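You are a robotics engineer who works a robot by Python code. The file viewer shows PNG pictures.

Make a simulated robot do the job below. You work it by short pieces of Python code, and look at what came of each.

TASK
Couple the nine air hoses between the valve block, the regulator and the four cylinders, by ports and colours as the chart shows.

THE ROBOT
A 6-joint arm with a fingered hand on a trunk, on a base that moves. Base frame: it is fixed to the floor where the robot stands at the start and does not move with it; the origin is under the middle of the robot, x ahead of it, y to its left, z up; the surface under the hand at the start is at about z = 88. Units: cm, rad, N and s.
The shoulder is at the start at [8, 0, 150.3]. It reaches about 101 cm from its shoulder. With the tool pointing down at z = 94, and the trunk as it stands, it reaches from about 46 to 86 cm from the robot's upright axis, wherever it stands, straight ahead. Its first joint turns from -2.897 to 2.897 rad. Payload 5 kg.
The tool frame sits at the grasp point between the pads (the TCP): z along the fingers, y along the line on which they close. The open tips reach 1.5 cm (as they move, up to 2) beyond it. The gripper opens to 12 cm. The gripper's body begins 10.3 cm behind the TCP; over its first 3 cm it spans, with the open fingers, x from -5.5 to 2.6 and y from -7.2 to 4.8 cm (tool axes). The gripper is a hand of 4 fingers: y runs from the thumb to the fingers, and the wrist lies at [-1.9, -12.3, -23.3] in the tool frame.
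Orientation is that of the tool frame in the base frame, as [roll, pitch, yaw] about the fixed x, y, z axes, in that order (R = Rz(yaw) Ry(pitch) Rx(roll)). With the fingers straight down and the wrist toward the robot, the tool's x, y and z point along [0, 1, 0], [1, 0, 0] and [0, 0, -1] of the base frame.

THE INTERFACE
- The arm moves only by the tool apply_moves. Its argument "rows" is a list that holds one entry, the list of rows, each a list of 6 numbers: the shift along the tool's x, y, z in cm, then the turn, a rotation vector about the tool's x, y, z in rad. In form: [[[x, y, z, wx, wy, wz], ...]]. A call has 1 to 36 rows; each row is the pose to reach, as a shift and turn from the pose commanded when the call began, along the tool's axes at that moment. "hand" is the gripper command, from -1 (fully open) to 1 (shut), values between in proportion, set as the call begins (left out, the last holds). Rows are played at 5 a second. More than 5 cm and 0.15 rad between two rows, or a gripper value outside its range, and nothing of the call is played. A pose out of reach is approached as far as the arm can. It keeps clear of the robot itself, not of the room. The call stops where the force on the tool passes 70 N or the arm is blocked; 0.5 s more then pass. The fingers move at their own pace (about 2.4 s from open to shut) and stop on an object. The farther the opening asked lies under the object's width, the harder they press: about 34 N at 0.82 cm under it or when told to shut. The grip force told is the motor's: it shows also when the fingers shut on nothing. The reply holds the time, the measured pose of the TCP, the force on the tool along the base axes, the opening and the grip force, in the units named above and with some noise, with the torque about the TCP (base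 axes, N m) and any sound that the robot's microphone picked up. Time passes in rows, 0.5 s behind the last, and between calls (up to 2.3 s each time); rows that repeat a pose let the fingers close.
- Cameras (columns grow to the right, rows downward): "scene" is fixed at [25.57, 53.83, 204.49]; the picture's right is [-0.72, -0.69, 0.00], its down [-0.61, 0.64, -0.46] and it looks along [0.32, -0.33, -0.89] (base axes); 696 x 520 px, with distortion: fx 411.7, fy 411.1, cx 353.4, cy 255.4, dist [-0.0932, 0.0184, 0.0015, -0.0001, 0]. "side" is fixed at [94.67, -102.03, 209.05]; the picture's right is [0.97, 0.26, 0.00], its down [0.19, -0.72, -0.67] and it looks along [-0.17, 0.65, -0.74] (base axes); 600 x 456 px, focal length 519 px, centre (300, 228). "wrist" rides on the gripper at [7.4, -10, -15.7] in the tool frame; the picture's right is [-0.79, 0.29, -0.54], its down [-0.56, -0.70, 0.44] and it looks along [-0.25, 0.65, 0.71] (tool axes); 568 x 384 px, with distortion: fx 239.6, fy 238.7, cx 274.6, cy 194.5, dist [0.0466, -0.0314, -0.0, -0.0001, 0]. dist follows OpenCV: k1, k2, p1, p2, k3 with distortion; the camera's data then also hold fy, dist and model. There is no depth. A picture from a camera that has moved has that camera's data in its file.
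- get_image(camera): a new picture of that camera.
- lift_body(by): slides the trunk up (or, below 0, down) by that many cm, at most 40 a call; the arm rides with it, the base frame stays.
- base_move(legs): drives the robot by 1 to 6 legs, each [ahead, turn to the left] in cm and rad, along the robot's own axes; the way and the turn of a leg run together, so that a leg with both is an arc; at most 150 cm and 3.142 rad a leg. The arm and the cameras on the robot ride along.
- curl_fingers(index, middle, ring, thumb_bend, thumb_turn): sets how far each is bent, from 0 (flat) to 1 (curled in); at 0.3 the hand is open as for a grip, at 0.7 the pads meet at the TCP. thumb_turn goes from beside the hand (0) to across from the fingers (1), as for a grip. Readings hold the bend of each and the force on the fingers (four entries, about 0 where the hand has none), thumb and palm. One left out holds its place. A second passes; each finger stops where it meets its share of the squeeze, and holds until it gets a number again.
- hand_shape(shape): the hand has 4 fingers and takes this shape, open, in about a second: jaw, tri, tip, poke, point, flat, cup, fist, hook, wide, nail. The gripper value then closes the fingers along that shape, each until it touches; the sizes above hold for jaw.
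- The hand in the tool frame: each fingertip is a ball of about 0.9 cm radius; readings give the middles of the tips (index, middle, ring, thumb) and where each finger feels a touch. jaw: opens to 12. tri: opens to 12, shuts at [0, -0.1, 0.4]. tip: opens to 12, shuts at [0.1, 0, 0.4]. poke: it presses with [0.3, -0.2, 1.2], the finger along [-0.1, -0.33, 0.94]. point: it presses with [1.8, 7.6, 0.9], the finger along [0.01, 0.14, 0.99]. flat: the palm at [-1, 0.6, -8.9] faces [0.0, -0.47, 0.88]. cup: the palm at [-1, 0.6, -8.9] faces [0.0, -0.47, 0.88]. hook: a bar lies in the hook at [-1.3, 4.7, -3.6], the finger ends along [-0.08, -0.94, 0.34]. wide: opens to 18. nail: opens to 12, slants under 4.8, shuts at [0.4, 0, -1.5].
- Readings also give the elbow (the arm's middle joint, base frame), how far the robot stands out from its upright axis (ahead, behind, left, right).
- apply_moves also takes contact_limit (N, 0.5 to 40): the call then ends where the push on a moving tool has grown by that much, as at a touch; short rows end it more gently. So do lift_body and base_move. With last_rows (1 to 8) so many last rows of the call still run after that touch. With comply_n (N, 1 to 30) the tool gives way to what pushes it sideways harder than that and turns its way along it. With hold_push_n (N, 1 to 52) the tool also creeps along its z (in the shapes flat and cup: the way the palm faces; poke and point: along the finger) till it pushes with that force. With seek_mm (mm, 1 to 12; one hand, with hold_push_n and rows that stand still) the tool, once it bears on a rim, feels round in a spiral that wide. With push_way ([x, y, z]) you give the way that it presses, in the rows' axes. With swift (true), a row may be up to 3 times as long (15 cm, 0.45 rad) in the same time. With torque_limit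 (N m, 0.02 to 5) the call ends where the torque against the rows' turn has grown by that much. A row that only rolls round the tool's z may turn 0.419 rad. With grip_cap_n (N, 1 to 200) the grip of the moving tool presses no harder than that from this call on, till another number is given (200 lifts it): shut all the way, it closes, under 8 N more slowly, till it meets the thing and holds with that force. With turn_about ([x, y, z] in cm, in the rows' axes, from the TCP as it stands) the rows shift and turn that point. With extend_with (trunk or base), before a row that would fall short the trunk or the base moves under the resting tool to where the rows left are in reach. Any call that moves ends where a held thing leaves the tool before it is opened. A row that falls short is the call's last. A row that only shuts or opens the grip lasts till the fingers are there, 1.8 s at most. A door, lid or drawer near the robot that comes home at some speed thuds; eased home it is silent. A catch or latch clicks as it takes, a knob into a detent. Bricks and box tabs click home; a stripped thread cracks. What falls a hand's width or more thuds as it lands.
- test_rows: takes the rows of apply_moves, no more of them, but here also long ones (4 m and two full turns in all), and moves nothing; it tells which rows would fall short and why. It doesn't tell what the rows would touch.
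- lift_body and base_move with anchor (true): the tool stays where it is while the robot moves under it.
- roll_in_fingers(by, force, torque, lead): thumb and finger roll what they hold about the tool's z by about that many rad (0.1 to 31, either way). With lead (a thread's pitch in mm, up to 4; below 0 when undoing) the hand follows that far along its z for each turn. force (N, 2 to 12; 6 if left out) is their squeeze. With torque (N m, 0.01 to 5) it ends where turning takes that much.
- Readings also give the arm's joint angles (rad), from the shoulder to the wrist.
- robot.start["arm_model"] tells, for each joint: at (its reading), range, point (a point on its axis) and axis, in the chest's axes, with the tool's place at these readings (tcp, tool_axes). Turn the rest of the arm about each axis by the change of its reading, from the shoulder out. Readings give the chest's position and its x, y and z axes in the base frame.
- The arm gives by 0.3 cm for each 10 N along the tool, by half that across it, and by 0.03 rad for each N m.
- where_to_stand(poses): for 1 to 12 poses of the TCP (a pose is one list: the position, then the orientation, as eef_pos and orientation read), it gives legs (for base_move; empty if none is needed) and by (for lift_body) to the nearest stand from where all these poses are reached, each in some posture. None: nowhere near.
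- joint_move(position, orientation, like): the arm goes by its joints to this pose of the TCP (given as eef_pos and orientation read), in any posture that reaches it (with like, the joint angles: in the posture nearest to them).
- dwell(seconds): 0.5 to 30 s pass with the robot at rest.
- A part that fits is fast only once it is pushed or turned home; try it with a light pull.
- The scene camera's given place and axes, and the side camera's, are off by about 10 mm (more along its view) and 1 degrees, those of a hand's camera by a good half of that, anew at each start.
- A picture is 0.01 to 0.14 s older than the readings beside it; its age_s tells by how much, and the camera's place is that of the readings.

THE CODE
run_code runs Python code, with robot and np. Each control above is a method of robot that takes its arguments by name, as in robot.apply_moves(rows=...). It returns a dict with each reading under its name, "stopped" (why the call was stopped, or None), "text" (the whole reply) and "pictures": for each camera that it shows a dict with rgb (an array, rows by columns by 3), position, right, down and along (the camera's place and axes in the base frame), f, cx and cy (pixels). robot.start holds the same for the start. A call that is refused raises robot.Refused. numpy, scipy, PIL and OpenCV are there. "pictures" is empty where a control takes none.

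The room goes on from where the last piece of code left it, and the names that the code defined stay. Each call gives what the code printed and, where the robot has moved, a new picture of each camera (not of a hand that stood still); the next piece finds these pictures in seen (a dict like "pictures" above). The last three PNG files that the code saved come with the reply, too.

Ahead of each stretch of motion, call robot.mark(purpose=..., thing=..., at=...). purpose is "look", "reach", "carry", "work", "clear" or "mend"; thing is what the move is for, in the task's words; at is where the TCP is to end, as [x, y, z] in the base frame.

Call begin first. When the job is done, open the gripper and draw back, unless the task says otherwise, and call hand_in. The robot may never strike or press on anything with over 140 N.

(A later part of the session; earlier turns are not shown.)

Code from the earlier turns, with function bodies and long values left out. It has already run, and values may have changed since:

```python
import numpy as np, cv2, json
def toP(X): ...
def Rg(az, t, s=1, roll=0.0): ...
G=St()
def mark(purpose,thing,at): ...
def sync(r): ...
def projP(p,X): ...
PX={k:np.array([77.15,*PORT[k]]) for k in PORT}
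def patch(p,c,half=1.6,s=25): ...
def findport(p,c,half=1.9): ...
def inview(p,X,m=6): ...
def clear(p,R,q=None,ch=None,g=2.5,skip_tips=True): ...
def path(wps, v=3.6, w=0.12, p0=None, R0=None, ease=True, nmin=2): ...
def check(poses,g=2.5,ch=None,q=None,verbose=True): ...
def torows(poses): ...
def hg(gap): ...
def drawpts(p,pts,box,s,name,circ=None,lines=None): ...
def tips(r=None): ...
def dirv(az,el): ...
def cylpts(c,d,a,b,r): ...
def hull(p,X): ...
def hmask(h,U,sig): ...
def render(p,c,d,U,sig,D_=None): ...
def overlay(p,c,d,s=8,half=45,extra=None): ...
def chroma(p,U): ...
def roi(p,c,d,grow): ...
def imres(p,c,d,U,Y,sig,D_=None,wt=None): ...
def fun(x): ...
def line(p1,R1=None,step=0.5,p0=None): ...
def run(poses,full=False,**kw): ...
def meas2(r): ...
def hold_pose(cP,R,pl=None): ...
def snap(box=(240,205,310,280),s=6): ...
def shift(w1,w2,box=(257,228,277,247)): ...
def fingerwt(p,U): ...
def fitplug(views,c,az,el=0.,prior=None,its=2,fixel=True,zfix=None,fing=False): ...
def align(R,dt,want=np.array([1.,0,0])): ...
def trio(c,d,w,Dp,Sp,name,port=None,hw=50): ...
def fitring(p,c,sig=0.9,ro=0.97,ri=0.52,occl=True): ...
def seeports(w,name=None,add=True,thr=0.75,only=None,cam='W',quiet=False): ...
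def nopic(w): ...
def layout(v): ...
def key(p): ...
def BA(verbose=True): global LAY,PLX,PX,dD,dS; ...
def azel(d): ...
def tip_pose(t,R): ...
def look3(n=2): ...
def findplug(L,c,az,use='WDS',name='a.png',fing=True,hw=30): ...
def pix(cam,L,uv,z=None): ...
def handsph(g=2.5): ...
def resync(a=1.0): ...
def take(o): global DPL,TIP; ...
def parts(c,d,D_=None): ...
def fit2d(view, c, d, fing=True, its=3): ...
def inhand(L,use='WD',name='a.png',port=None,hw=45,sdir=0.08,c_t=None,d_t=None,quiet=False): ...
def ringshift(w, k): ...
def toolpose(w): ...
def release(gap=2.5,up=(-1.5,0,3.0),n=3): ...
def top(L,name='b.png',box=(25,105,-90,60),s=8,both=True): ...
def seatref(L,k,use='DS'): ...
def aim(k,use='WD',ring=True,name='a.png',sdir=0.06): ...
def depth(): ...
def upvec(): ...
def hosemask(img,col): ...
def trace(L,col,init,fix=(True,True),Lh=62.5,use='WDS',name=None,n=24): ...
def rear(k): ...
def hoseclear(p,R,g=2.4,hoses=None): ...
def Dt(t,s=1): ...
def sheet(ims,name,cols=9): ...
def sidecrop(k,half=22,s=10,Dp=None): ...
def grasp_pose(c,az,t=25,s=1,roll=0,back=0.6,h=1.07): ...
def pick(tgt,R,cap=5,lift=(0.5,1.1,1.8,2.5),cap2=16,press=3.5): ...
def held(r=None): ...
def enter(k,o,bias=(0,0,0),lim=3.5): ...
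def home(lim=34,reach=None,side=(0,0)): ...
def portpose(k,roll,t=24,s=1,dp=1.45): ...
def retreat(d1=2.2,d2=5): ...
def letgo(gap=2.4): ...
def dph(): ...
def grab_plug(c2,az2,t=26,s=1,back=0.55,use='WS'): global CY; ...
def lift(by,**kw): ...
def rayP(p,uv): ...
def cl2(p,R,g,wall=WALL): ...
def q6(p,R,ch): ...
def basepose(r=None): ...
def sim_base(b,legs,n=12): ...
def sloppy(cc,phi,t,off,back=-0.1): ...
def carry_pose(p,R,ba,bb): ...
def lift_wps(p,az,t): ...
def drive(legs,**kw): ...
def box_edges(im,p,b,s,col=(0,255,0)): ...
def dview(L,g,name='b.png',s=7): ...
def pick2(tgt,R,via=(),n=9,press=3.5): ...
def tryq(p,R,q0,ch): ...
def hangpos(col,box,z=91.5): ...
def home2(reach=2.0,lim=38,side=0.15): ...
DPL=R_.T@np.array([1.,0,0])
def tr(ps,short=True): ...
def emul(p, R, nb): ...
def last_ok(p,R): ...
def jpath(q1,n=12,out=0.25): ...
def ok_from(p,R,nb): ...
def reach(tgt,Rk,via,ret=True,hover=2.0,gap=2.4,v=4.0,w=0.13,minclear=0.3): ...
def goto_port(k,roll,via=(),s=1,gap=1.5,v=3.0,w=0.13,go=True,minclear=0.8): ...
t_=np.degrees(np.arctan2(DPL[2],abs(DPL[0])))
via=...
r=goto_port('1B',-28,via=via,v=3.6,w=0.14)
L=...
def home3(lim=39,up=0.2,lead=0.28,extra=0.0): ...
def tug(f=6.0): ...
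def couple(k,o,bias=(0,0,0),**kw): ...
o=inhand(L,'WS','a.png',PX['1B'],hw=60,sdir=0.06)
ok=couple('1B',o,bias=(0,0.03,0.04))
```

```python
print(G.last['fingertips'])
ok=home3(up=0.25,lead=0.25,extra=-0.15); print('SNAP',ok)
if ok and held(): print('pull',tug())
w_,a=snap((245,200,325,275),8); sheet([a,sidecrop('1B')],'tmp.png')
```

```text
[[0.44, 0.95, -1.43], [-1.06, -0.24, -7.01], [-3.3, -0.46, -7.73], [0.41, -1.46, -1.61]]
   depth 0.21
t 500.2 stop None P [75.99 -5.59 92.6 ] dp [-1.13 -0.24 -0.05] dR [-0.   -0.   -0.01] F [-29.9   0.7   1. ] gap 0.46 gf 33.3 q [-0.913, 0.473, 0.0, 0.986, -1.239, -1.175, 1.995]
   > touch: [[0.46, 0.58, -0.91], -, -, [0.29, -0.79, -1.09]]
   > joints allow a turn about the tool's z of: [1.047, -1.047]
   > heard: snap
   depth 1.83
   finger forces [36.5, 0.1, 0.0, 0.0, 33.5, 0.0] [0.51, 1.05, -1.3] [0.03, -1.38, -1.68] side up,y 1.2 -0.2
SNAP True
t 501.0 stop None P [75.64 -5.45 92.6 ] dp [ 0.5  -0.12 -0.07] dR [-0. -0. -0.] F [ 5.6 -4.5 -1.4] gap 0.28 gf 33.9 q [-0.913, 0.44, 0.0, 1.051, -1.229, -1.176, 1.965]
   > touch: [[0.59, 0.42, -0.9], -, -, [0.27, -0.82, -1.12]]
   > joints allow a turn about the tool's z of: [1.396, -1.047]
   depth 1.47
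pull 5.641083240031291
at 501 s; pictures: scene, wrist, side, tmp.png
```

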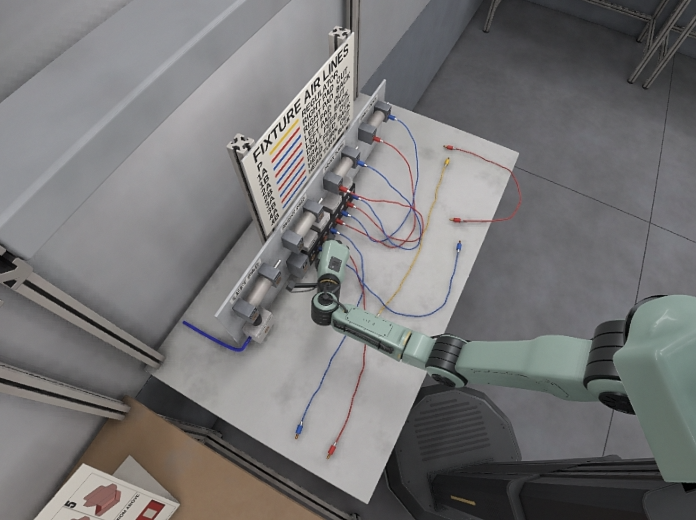

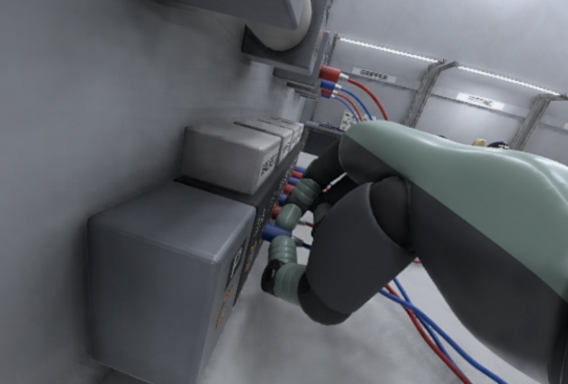

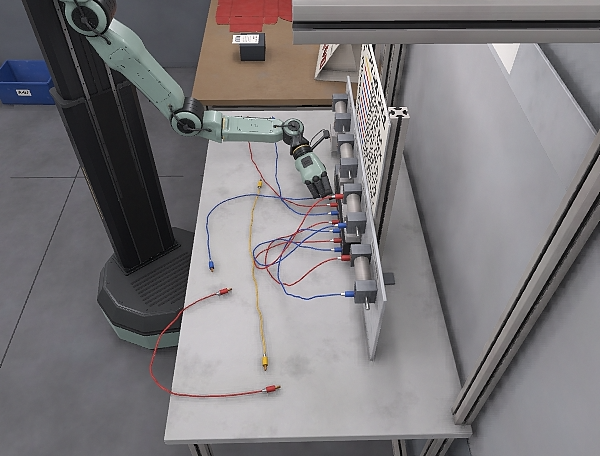

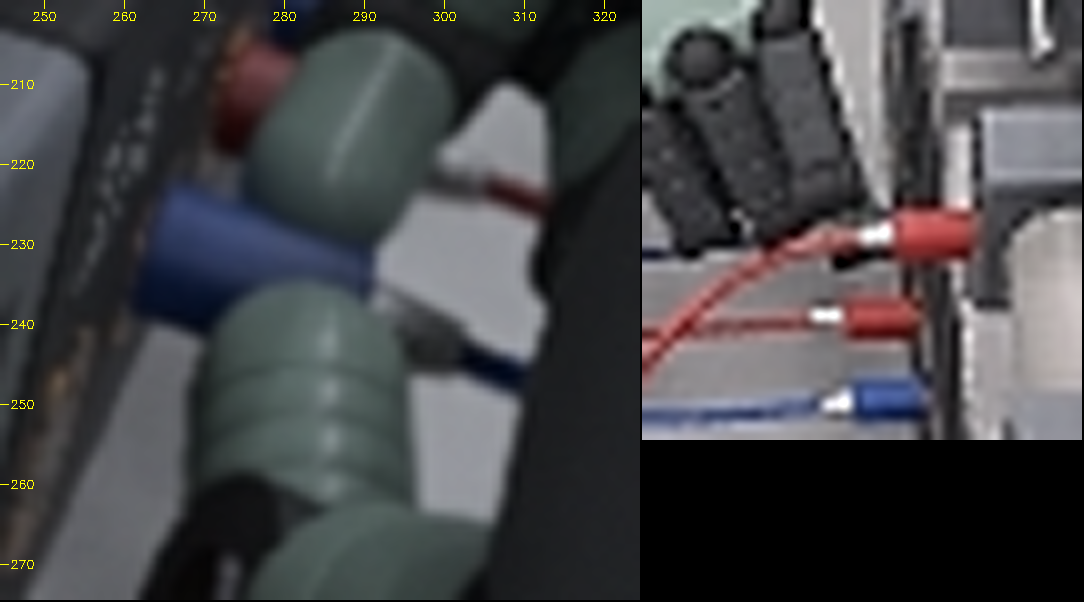

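```python
r=letgo(); resync(1.0)
L=look3(); c,az=findplug(L,np.array([38.6,-28.8]),-85,'SD',name='b.png')
tgt,Rk=grasp_pose(c,az,t=26,s=1,back=0.55)
via=[(np.array([61,-6,103.]),None),(np.array([46,-21,99.]),None)]
r=reach(tgt,Rk,via,ret=True,v=4.2)
if r is not None:
    L=look3(); c2,az2=findplug(L,c,az,'W')
```

```text
t 502.2 stop None P [75.45 -5.33 92.68] dp [ 0.13 -0.    0.01] dR [-0. -0. -0.] F [ 0.6 -0.3 -0.1] gap 2.21 gf 0.0 q [-0.915, 0.438, 0.0, 1.054, -1.227, -1.178, 1.962]
   > mean force: [1.02, 0.16, 0.06]
   > joints allow a turn about the tool's z of: [1.222, -1.047]
S [ 38.59 -28.9 ] -76.3 | D [ 38.55 -28.87] -77.2 | all [ 38.56 -28.88] -77.1
rows 16 ikerr 0.0 clear (1.4, 'cam', 'capLPb', 0) maxdq 0.14 qmin [-0.97  0.2   1.05 -1.23 -1.88  1.81] qmax [-0.27  0.44  1.78 -0.78 -1.18  2.27]
every row is in reach
t 505.9 stop None P [ 38.53 -28.57  89.84] dp [0.03 0.05 0.26] dR [-0.    0.01 -0.  ] F [-0.4  0.3  0.2] gap 2.52 gf 0.1 q [-0.276, 0.265, 0.0, 1.477, -0.792, -1.833, 2.264]
   > joints allow a turn about the tool's z of: [0.524, -4.538]
W [ 38.5  -28.89] -77.1 | all [ 38.5  -28.89] -77.1
at 506 s; pictures: scene, wrist, side, b.png, a.png
```

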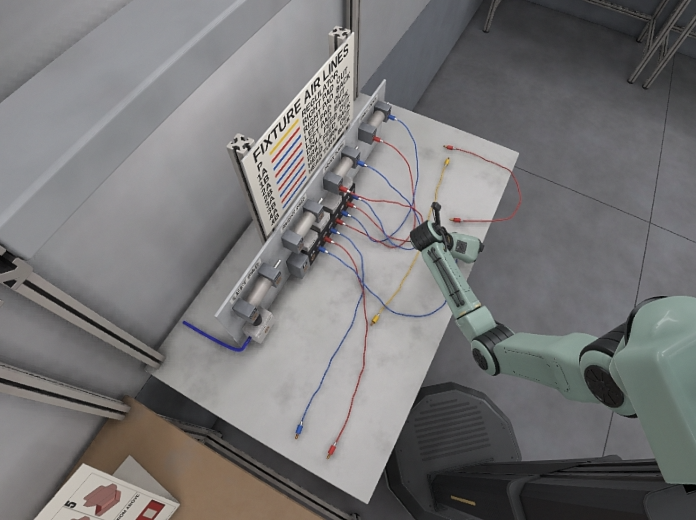

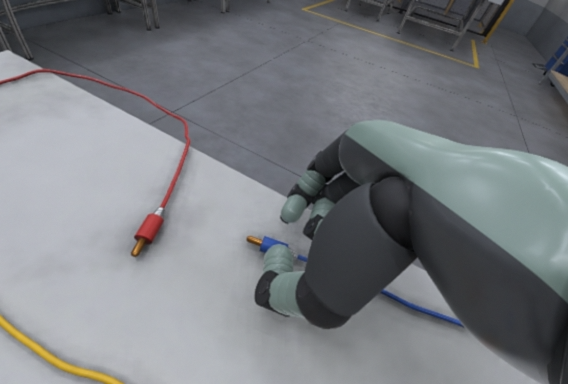

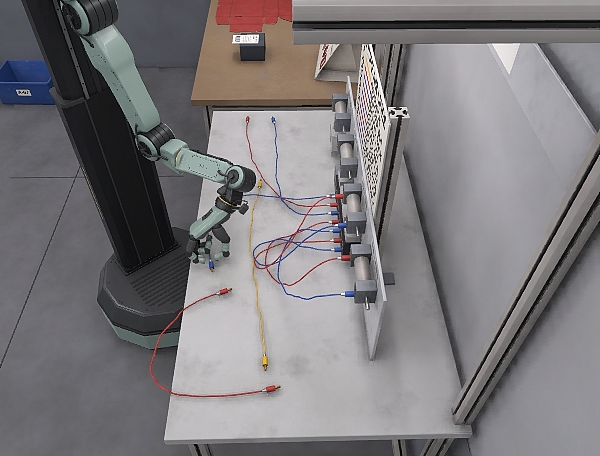

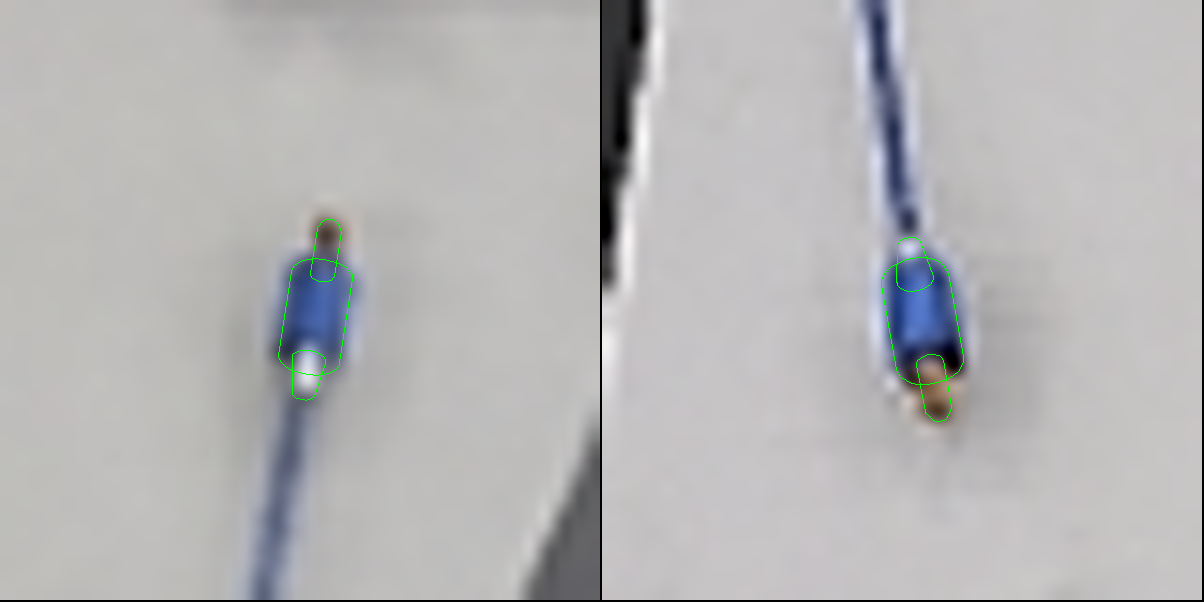

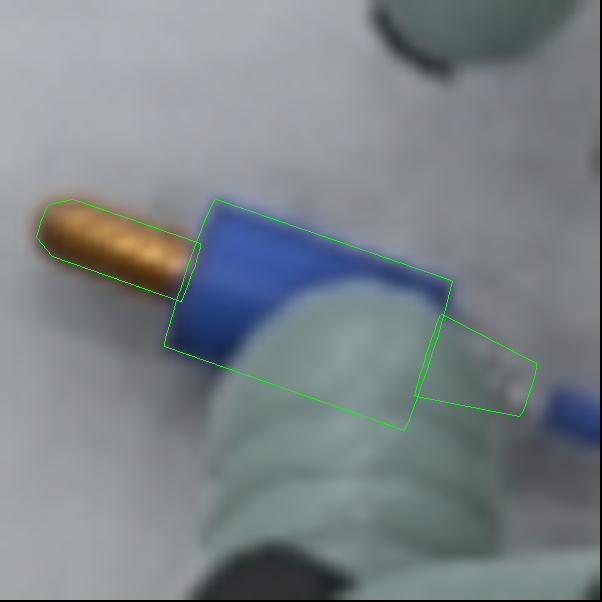

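```python
L,o=grab_plug(c2,az2,use='WD',back=0.5)
if o is not None and held():
    t_=np.degrees(np.arctan2(DPL[2],abs(DPL[0])))
    via=[(np.array([42,-26,98.]),Rg(-58,t_+2,1,0)),(np.array([53,-17,107.]),Rg(-22,t_+4,1,3)),(np.array([63,-10,108.]),Rg(-5,t_+2,1,7))]
    r=goto_port('RPb',8,via=via,v=3.4)
    if r is not None:
        print(held()); L,o=aim('RPb'); top(L,'b.png')
```

```text
t 507.0 stop None P [ 38.42 -28.86  88.17] dp [-0.02 -0.15  0.34] dR [-0.    0.01 -0.  ] F [ 0.4 -0.7 -0.1] gap 2.52 gf 0.1 q [-0.276, 0.264, 0.0, 1.428, -0.784, -1.796, 2.299]
   > joints allow a turn about the tool's z of: [0.873, -1.92]
t 508.2 stop None P [ 38.54 -28.66  87.58] dp [0. 0. 0.] dR [0. 0. 0.] F [0.7 0.4 4.9] gap 2.51 gf 0.1 q [-0.276, 0.264, 0.0, 1.41, -0.78, -1.782, 2.313]
   > mean force: [0.17, 0.03, 0.64]
   > touch: [[-0.27, 1.51, -0.73], -, -, [-0.23, -2.41, -0.69]]
   > joints allow a turn about the tool's z of: [0.873, -1.92]
   tips [ 36.41 -28.83  89.11  40.6  -27.68  89.27]
t 509.9 stop None P [ 38.37 -28.68  87.4 ] dp [0. 0. 0.] dR [0. 0. 0.] F [1.1 0.7 3. ] gap 0.91 gf 3.7 q [-0.274, 0.262, 0.0, 1.412, -0.778, -1.78, 2.313]
   > mean force: [0.31, 0.14, 3.04]
   > touch: [[0.4, 0.52, -1.26], -, -, [0.08, -1.27, -1.09]]
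   > joints allow a turn about the tool's z of: [0.873, -1.92]
t 511.1 stop None P [ 38.46 -28.65  89.74] dp [ 0.08  0.03 -0.16] dR [-0.    0.01 -0.  ] F [-0.5 -0.5 -0.1] gap 0.71 gf 7.0 q [-0.274, 0.264, 0.0, 1.484, -0.791, -1.831, 2.26]
   > touch: [[0.42, 0.42, -1.45], -, -, [0.3, -0.88, -1.43]]
   > joints allow a turn about the tool's z of: [0.524, -4.538]
   finger forces [5.4, 0.1, 0.1, 0.0, 5.3, 0.0] tips [0.45, 1.03, -1.52] [0.22, -1.73, -1.68]
WD az,el [-71.3  -1.3] tip [ 39.58 -31.22  91.09] tool c [ 0.7  -0.26 -1.1 ] res 1.2 
TIP [ 2.86 -0.5   0.01] DPL [ 0.88 -0.1   0.46] t 27.2
rows 17 ikerr 0.02 clear (3.5, 'tIP', 'cylRP', 16) maxdq 0.12 qmin [-0.68  0.16  1.48 -0.82 -1.83  1.36] qmax [-0.27  0.52  2.12 -0.44 -1.64  2.26]
final clearance (0.6, 'tIP', 'cylRP')
rows 1 ikerr 0.0 clear (-0.2, 'tIP', 'cylRP', 0) maxdq 0.15 qmin [-0.7   0.52  1.46 -0.48 -1.64  1.49] qmax [-0.68  0.61  1.61 -0.47 -1.59  1.53]
every row is in reach
t 515.0 stop None P [ 73.02  -7.98 106.23] dp [0.01 0.17 0.22] dR [-0. -0. -0.] F [0.  1.  0.1] gap 0.42 gf 7.4 q [-0.689, 0.52, 0.0, 1.613, -0.476, -1.644, 1.487]
   > touch: [[0.47, 0.34, -1.34], -, -, [0.43, -0.98, -1.2]]
   > joints allow a turn about the tool's z of: [0.698, -4.014]
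True
ring RPb shift [-0.06 -0.01 -0.01] [32.67  0.8   1.  ]
W az,el [-2.9  1.5] tip [ 75.65  -8.09 107.47] tool c [ 0.62 -0.24 -1.05] res 0.8 ('tip-port', array([-1.44, -0.01,  0.14]))
WD az,el [-3.9 -0.5] tip [ 75.63  -8.11 107.43] tool c [ 0.63 -0.28 -1.1 ] res 1.4 ('tip-port', array([-1.46, -0.02,  0.11]))
at 515 s; pictures: scene, wrist, side, a.png, b.png
```

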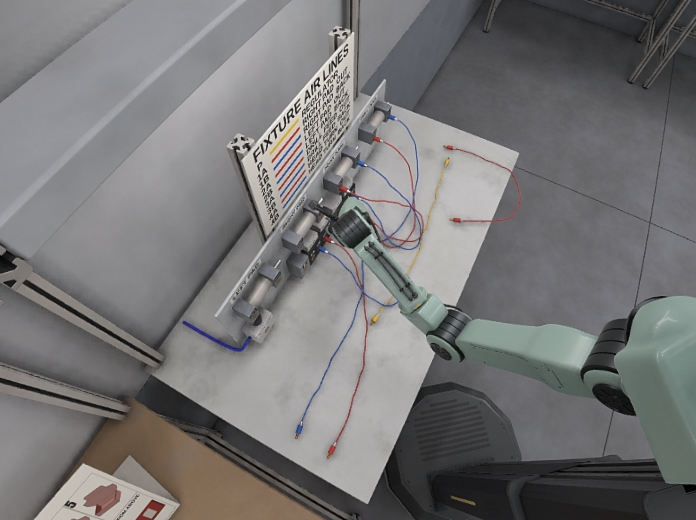

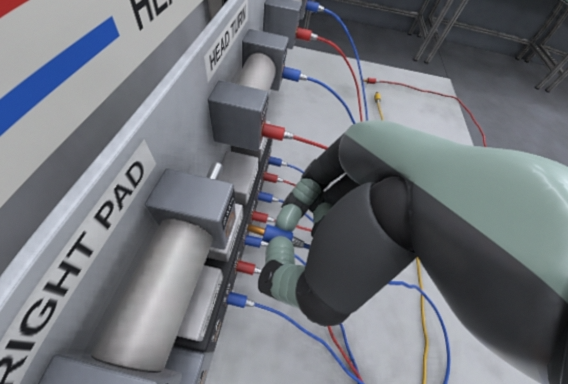

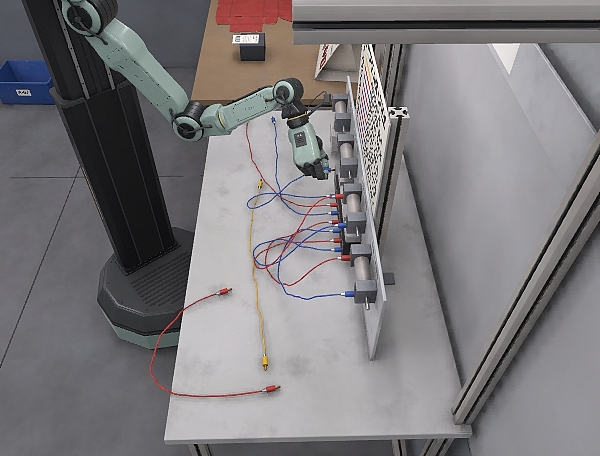

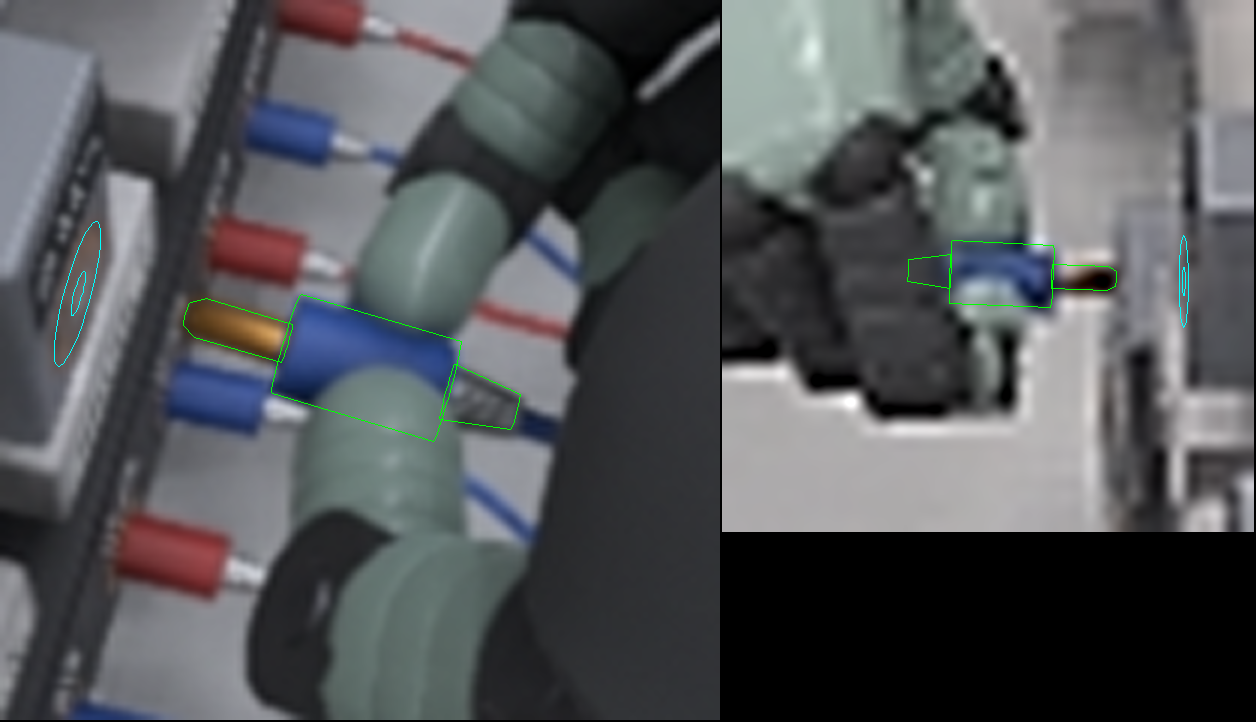

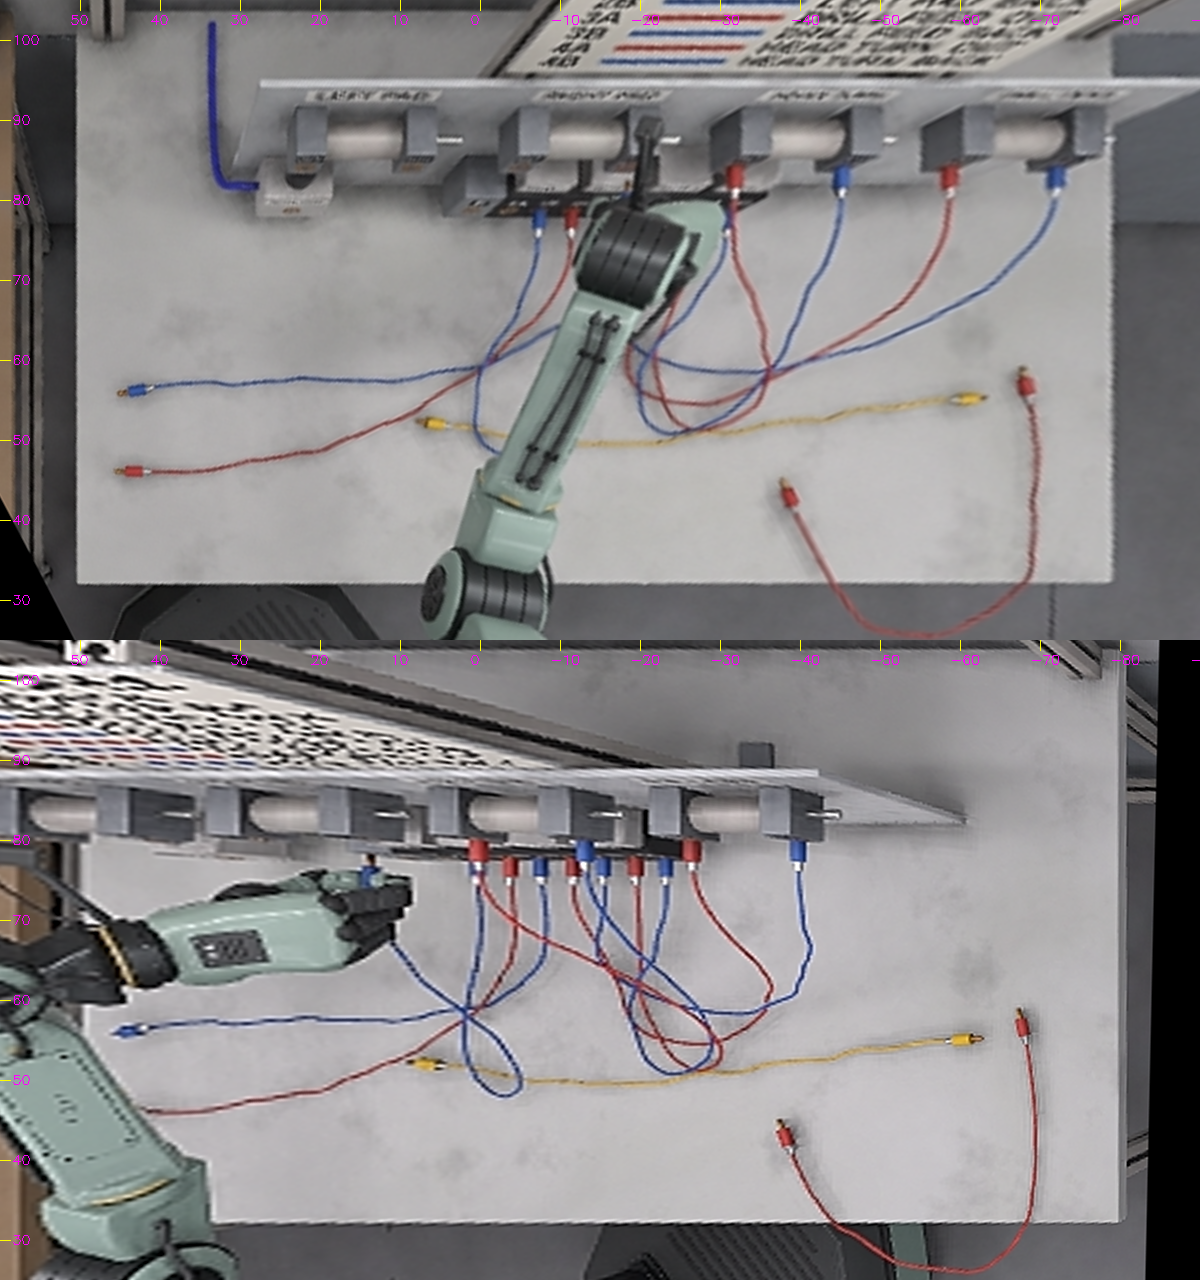

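```python
def couple(k,o,bias=(0,0,0),**kw):
    dp=enter(k,o,bias); ok=False
    if dp>0.19 and held():
        ok=home3(**kw); print('SNAP',ok)
        if ok and held(): f=tug(); print('pull',round(f,1))
    w_,a=snap((245,200,325,275),8); sheet([a,sidecrop(k)],'tmp.png')
    return ok
ok=couple('RPb',o,bias=(0,0.0,0.03),up=0.2,lead=0.22,extra=-0.15); print(ok)
```

```text
TIP [ 2.79 -0.36  0.02] DPL [ 0.89 -0.03  0.46] t 27.3
t 517.9 stop stopped in row 11: the force on the tool changed by as much as was asked; the commanded pose now lies on the row's line, as far along as the tool got P [ 74.78  -8.06 106.02] dp [ 0.    0.13 -0.04] dR [ 0.01 -0.   -0.  ] F [-1.5  1.5 -0.1] gap 0.41 gf 14.4 q [-0.674, 0.541, 0.0, 1.567, -0.426, -1.583, 1.445]
   > touch: [[0.42, 0.47, -1.12], -, -, [0.62, -0.89, -0.99]]
   > joints allow a turn about the tool's z of: [1.047, -4.189]
   > stopped in row 11: the force on the tool changed by as much as was asked; the commanded pose now lies on the row's line, as far along as the tool got
   finger forces [11.9, 0.0, 0.0, 0.0, 12.9, 0.0]
   depth 0.28
   depth 0.28
t 521.0 stop None P [ 76.31  -7.95 106.19] dp [-1.16  0.05 -0.1 ] dR [ 0.01 -0.   -0.01] F [-25.5   4.5   0.2] gap 0.21 gf 34.1 q [-0.682, 0.588, 0.0, 1.487, -0.435, -1.564, 1.47]
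   > touch: [[0.36, 0.35, -0.82], -, -, [0.22, -0.9, -0.98]]
   > joints allow a turn about the tool's z of: [1.745, -3.491]
   > heard: snap
   depth 1.81
   finger forces [35.7, 0.0, 0.0, 0.0, 36.6, 0.1] [0.51, 0.95, -1.31] [-0.02, -1.52, -1.69] side up,y -0.4 -3.7
SNAP True
t 521.8 stop None P [ 76.11  -8.08 106.25] dp [ 0.4  -0.18 -0.05] dR [ 0.01 -0.01 -0.  ] F [ 8.2 -1.7 -0.4] gap 0.17 gf 34.0 q [-0.681, 0.569, 0.0, 1.529, -0.431, -1.574, 1.459]
   > touch: [[0.53, 0.36, -0.79], -, -, [0.34, -0.89, -1.08]]
   > joints allow a turn about the tool's z of: [1.745, -4.189]
   depth 1.61
pull 8.2
True
at 522 s; pictures: scene, wrist, side, tmp.png
```

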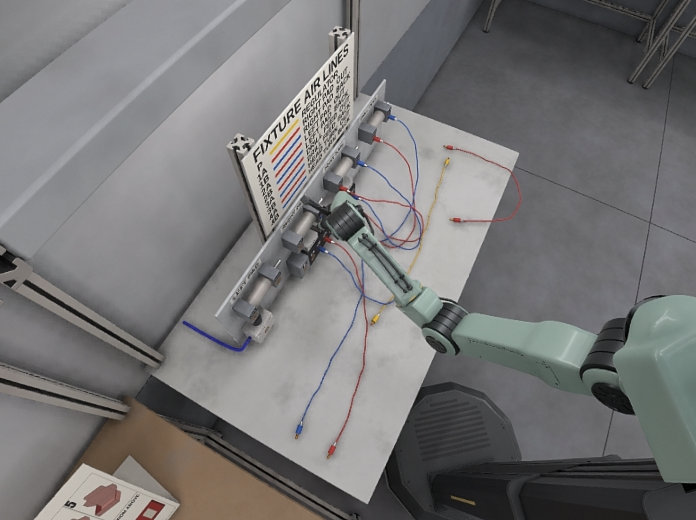

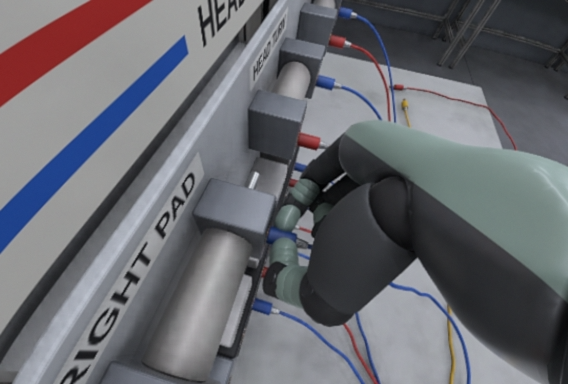

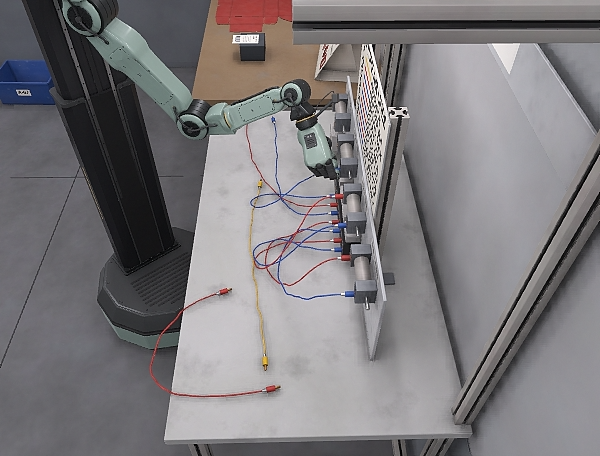

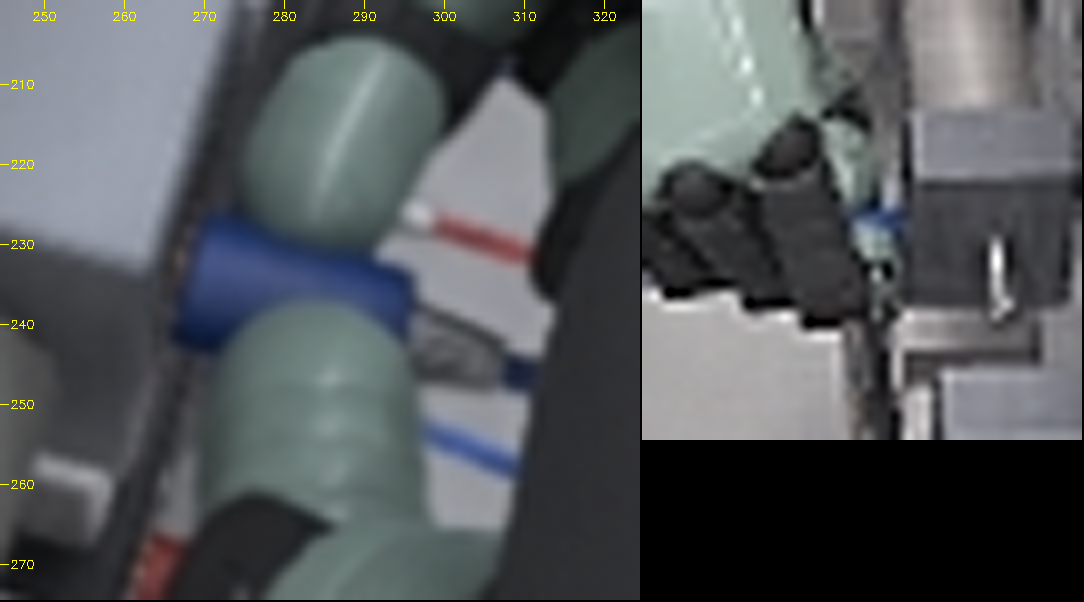

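```python
r=letgo(); resync(1.0)
THING='red hose (1A to RIGHT PAD OUT)'
L=look3(); c,az=findplug(L,np.array([43.1,-38.5]),25,'SD',name='b.png')
tgt,Rk=grasp_pose(c,az,t=26,s=1,back=0.55)
via=[(np.array([60,-12,113.]),None),(np.array([47,-32,102.]),None)]
r=reach(tgt,Rk,via,ret=True,v=4.2)
if r is not None:
    L=look3(); c2,az2=findplug(L,c,az,'W')
    for k in ['RPb','HTo','HTb']: seatref(L,k,'D')
    top(L,'b.png')
```

```text
t 522.9 stop None P [ 75.98  -7.93 105.96] dp [-0.01 -0.04 -0.34] dR [ 0.01 -0.   -0.  ] F [ 0.8 -0.1 -0.3] gap 1.92 gf 0.1 q [-0.682, 0.571, 0.0, 1.524, -0.431, -1.574, 1.459]
   > mean force: [1.42, -0.6, 1.02]
   > joints allow a turn about the tool's z of: [1.745, -4.014]
S [ 42.95 -38.39] 20.9 | D [ 42.87 -38.44] 19.4 | all [ 42.89 -38.43] 19.2
rows 17 ikerr 0.0 clear (1.4, 'tIP', 'cylRP', 0) maxdq 0.15 qmin [-0.68  0.25  1.46 -0.43 -1.83  0.14] qmax [ 0.28  0.57  2.17  0.37 -1.05  1.46]
every row is in reach
t 526.8 stop None P [ 42.5  -38.7   89.78] dp [-0.14 -0.19  0.2 ] dR [-0.01  0.   -0.  ] F [0.1 0.5 0.6] gap 2.42 gf 0.1 q [0.278, 0.272, 0.0, 1.47, 0.372, -1.056, 0.138]
   > joints allow a turn about the tool's z of: [2.094, -1.396]
W [ 43.03 -38.42] 21.6 | all [ 43.03 -38.42] 21.6
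RPb D [ 0.06 -0.02 -0.01] | 
HTo D [-0.   -0.05 -0.06] | 
HTb D [-0.1  -0.1  -0.11] |
at 527 s; pictures: scene, wrist, side, a.png, b.png
```

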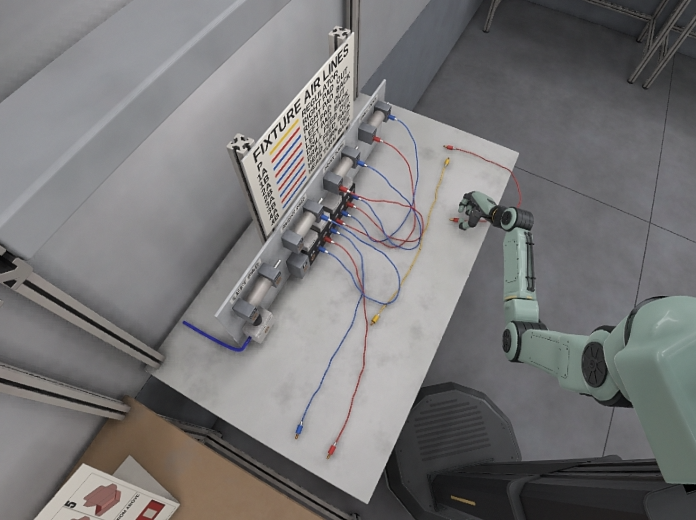

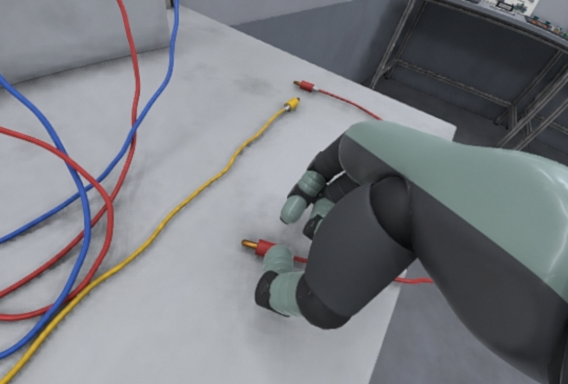

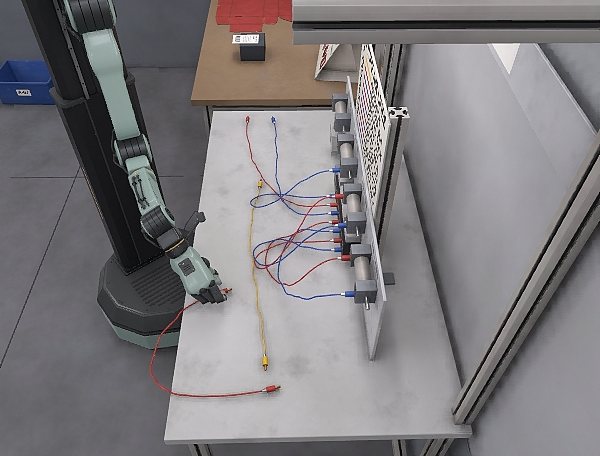

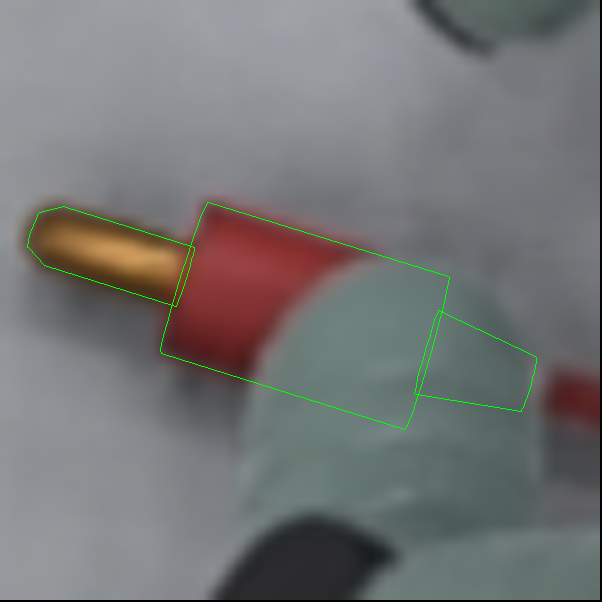

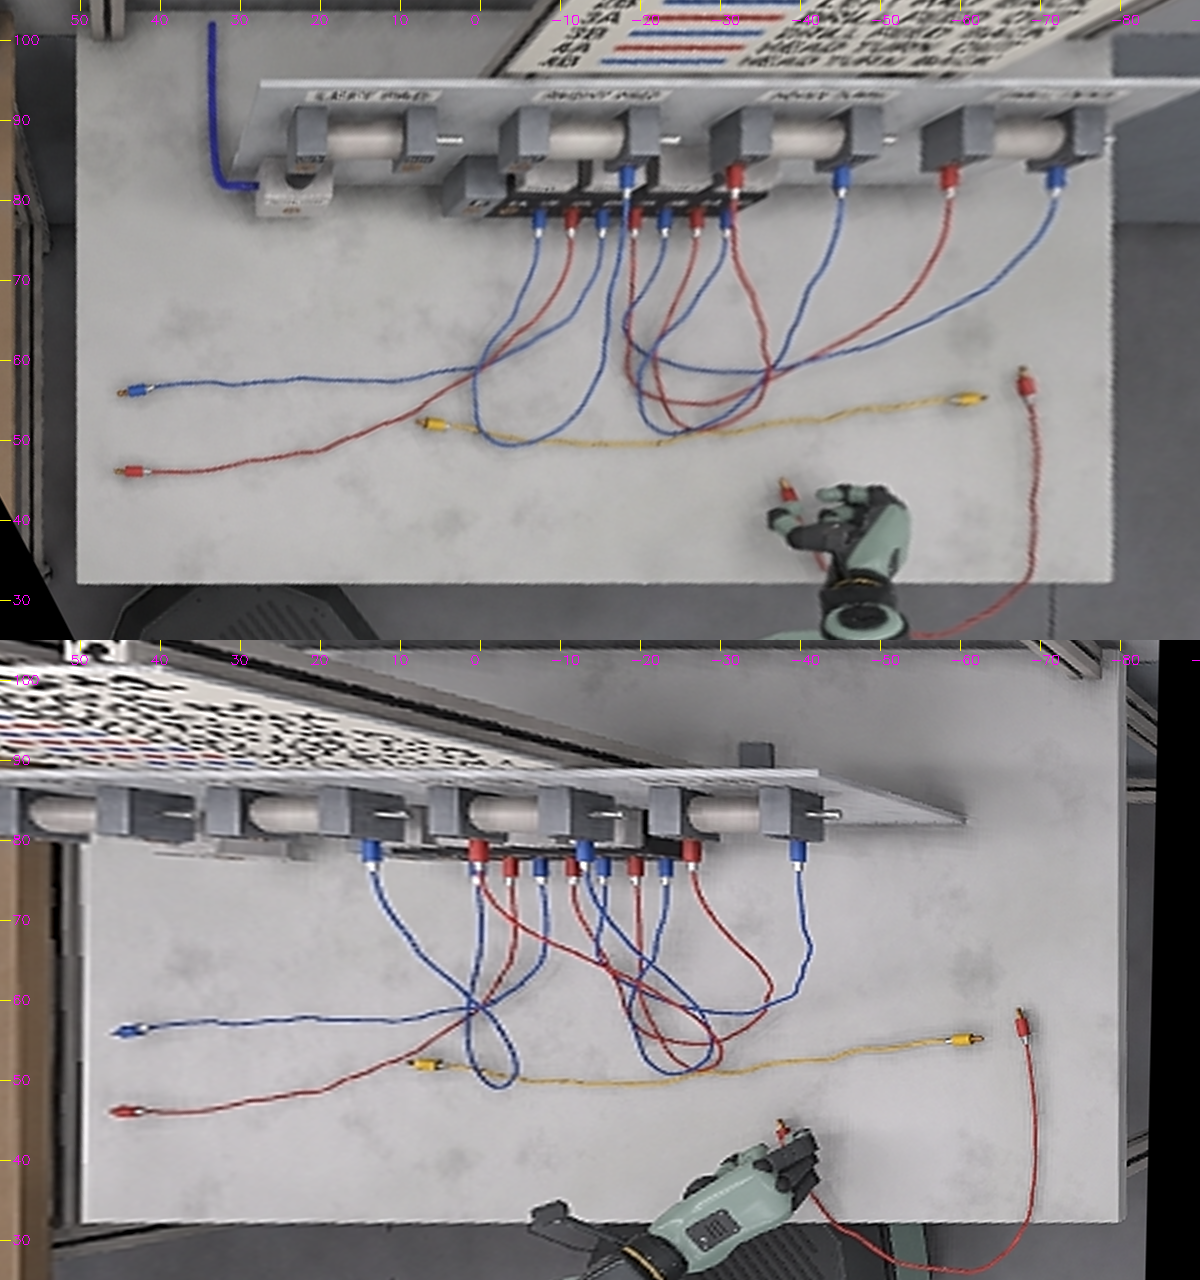

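```python
L,o=grab_plug(c2,az2,use='WS',back=0.5)
if o is not None and held():
    t_=np.degrees(np.arctan2(DPL[2],abs(DPL[0])))
    via=[(np.array([45,-35,103.]),Rg(40,t_+10,1,0)),(np.array([48,-19,121.]),Rg(75,t_+25,1,0)),(np.array([51,7,129.]),Rg(85,t_+30,1,0)),(np.array([58,0,117.]),Rg(35,t_+12,1,-5)),(np.array([65,-1.5,104.]),Rg(6,t_+5,1,-22))]
    r=goto_port('1A',-28,via=via,v=3.6,w=0.14,go=False)
```

```text
t 527.9 stop None P [ 42.96 -38.52  88.19] dp [ 0.02 -0.17  0.36] dR [-0.  0.  0.] F [ 0.3  0.3 -0.1] gap 2.42 gf 0.1 q [0.281, 0.284, 0.0, 1.405, 0.414, -1.026, 0.068]
   > joints allow a turn about the tool's z of: [2.094, -1.222]
t 529.2 stop None P [ 42.98 -38.49  87.4 ] dp [0. 0. 0.] dR [0. 0. 0.] F [0.1 0.3 3.2] gap 2.43 gf 0.0 q [0.281, 0.284, 0.0, 1.382, 0.419, -1.007, 0.058]
   > mean force: [-0.24, 0.37, 0.59]
   > touch: [[-0.17, 1.52, -0.66], -, -, [-0.29, -2.33, -0.69]]
   > joints allow a turn about the tool's z of: [2.094, -1.222]
   tips [ 43.55 -40.59  88.84  41.73 -36.56  89.04]
t 530.9 stop None P [ 42.89 -38.48  87.38] dp [0. 0. 0.] dR [0. 0. 0.] F [0.5 1.3 3.4] gap 0.78 gf 5.3 q [0.281, 0.284, 0.0, 1.382, 0.419, -1.007, 0.058]
   > mean force: [-0.64, 0.48, 2.88]
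   > touch: [[0.53, 0.43, -1.4], -, -, [0.12, -0.97, -1.19]]
   > joints allow a turn about the tool's z of: [2.094, -1.222]
t 532.2 stop None P [ 42.91 -38.54  89.77] dp [ 0.02 -0.06 -0.11] dR [-0. -0. -0.] F [0.9 0.2 0.4] gap 0.55 gf 7.4 q [0.279, 0.284, 0.0, 1.45, 0.401, -1.07, 0.091]
   > touch: [[0.4, 0.4, -1.22], -, -, [0.19, -0.97, -1.41]]
   > joints allow a turn about the tool's z of: [2.094, -1.396]
   finger forces [6.8, 0.0, 0.0, 0.0, 6.8, 0.1] tips [0.49, 1.04, -1.42] [0.25, -1.73, -1.52]
WS az,el [24.8 -4.3] tip [ 45.2  -37.36  90.77] tool c [ 0.52 -0.19 -1.  ] res 1.3 
TIP [ 2.63 -0.32  0.22] DPL [ 0.86 -0.05  0.5 ] t 30.2
rows 36 ikerr 0.01 clear (3.2, 'tIP', 'valve', 35) maxdq 0.25 qmin [-0.98  0.02  1.13 -1.25 -1.98 -0.03] qmax [ 0.36  0.58  2.46  1.36 -1.07  2.05]
final clearance (0.2, 'tIP', 'valve')
rows 1 ikerr 0.01 clear (-0.5, 'tIP', 'valve', 0) maxdq 0.19 qmin [-0.98  0.37  0.94 -1.28 -1.25  2.05] qmax [-0.98  0.49  1.13 -1.25 -1.22  2.12]
every row is in reach
NOT MOVED
at 532 s; pictures: scene, wrist, side, a.png
```

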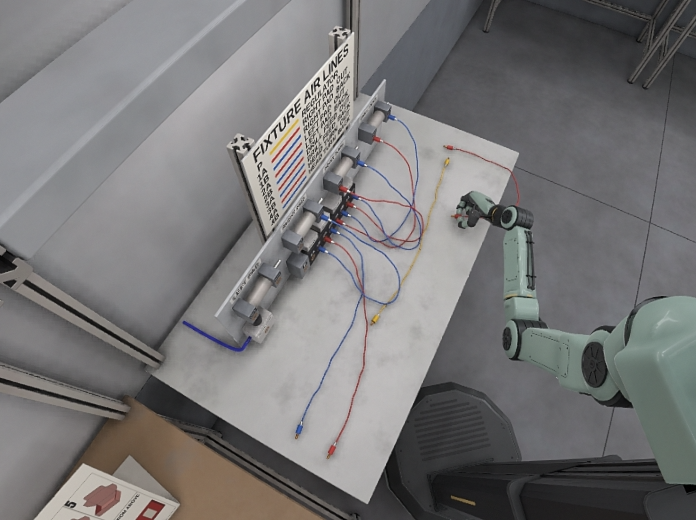

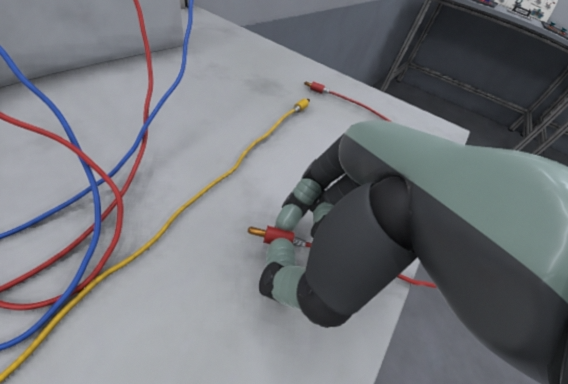

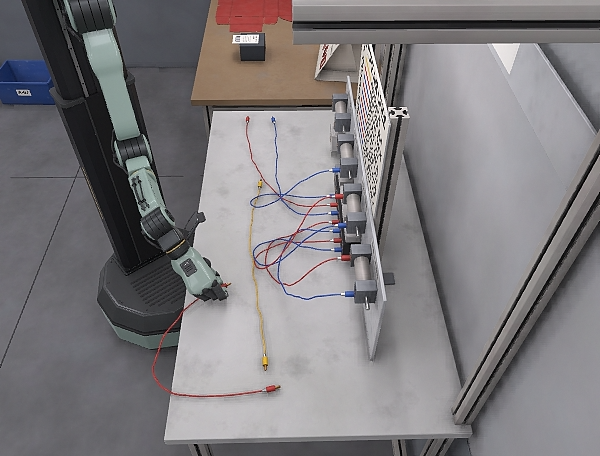

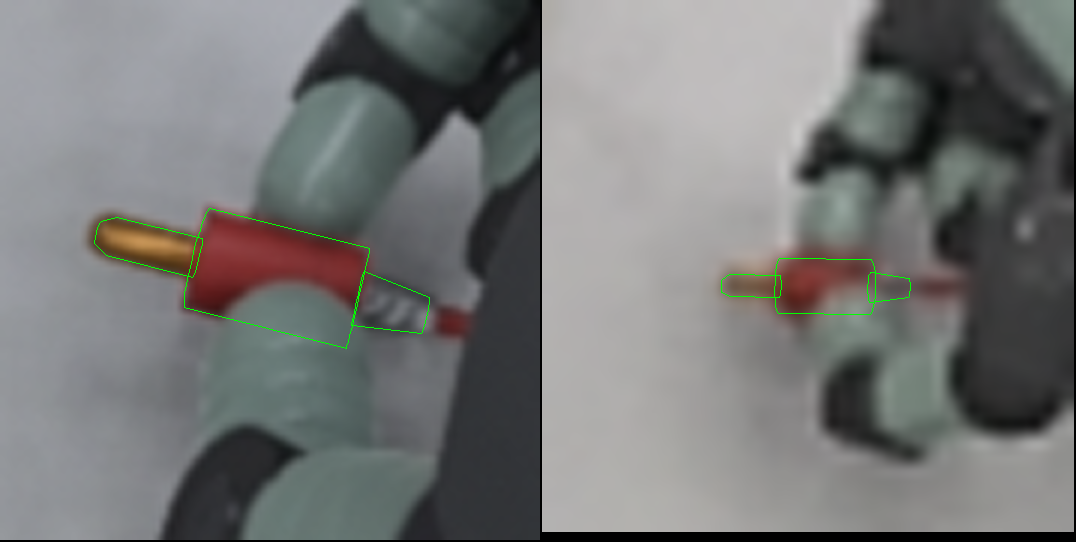

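```python
ps=path(via[:2]+[(np.array([50.5,4,129.]),Rg(83,t_+30,1,0))],v=3.4,w=0.14); e,wst,qs=check(ps,1); print(tr(ps))
mark('carry',THING,PX['1A']-[1,0,0]); r=run(ps); print(held(),r['finger forces'])
L=look3(); top(L,'b.png')
```

```text
rows 21 ikerr 0.02 clear (3.7, 'tIP', 'table', 0) maxdq 0.1 qmin [-0.07  0.28  1.45  0.4  -1.98 -0.03] qmax [ 0.36  0.58  2.21  1.38 -1.07  0.71]
every row is in reach
t 536.8 stop None P [ 50.42   4.06 128.88] dp [-0.08  0.06 -0.12] dR [-0.  0. -0.] F [ 0.2 -0.4  0.6] gap 0.46 gf 7.6 q [-0.068, 0.429, 0.0, 2.217, 1.367, -1.927, 0.707]
   > touch: [[0.39, 0.49, -1.17], -, -, [0.36, -0.94, -1.39]]
   > joints allow a turn about the tool's z of: [0.175, -1.571]
True [6.6, 0.0, 0.1, 0.0, 6.7, 0.1]
at 537 s; pictures: scene, wrist, side, b.png
```

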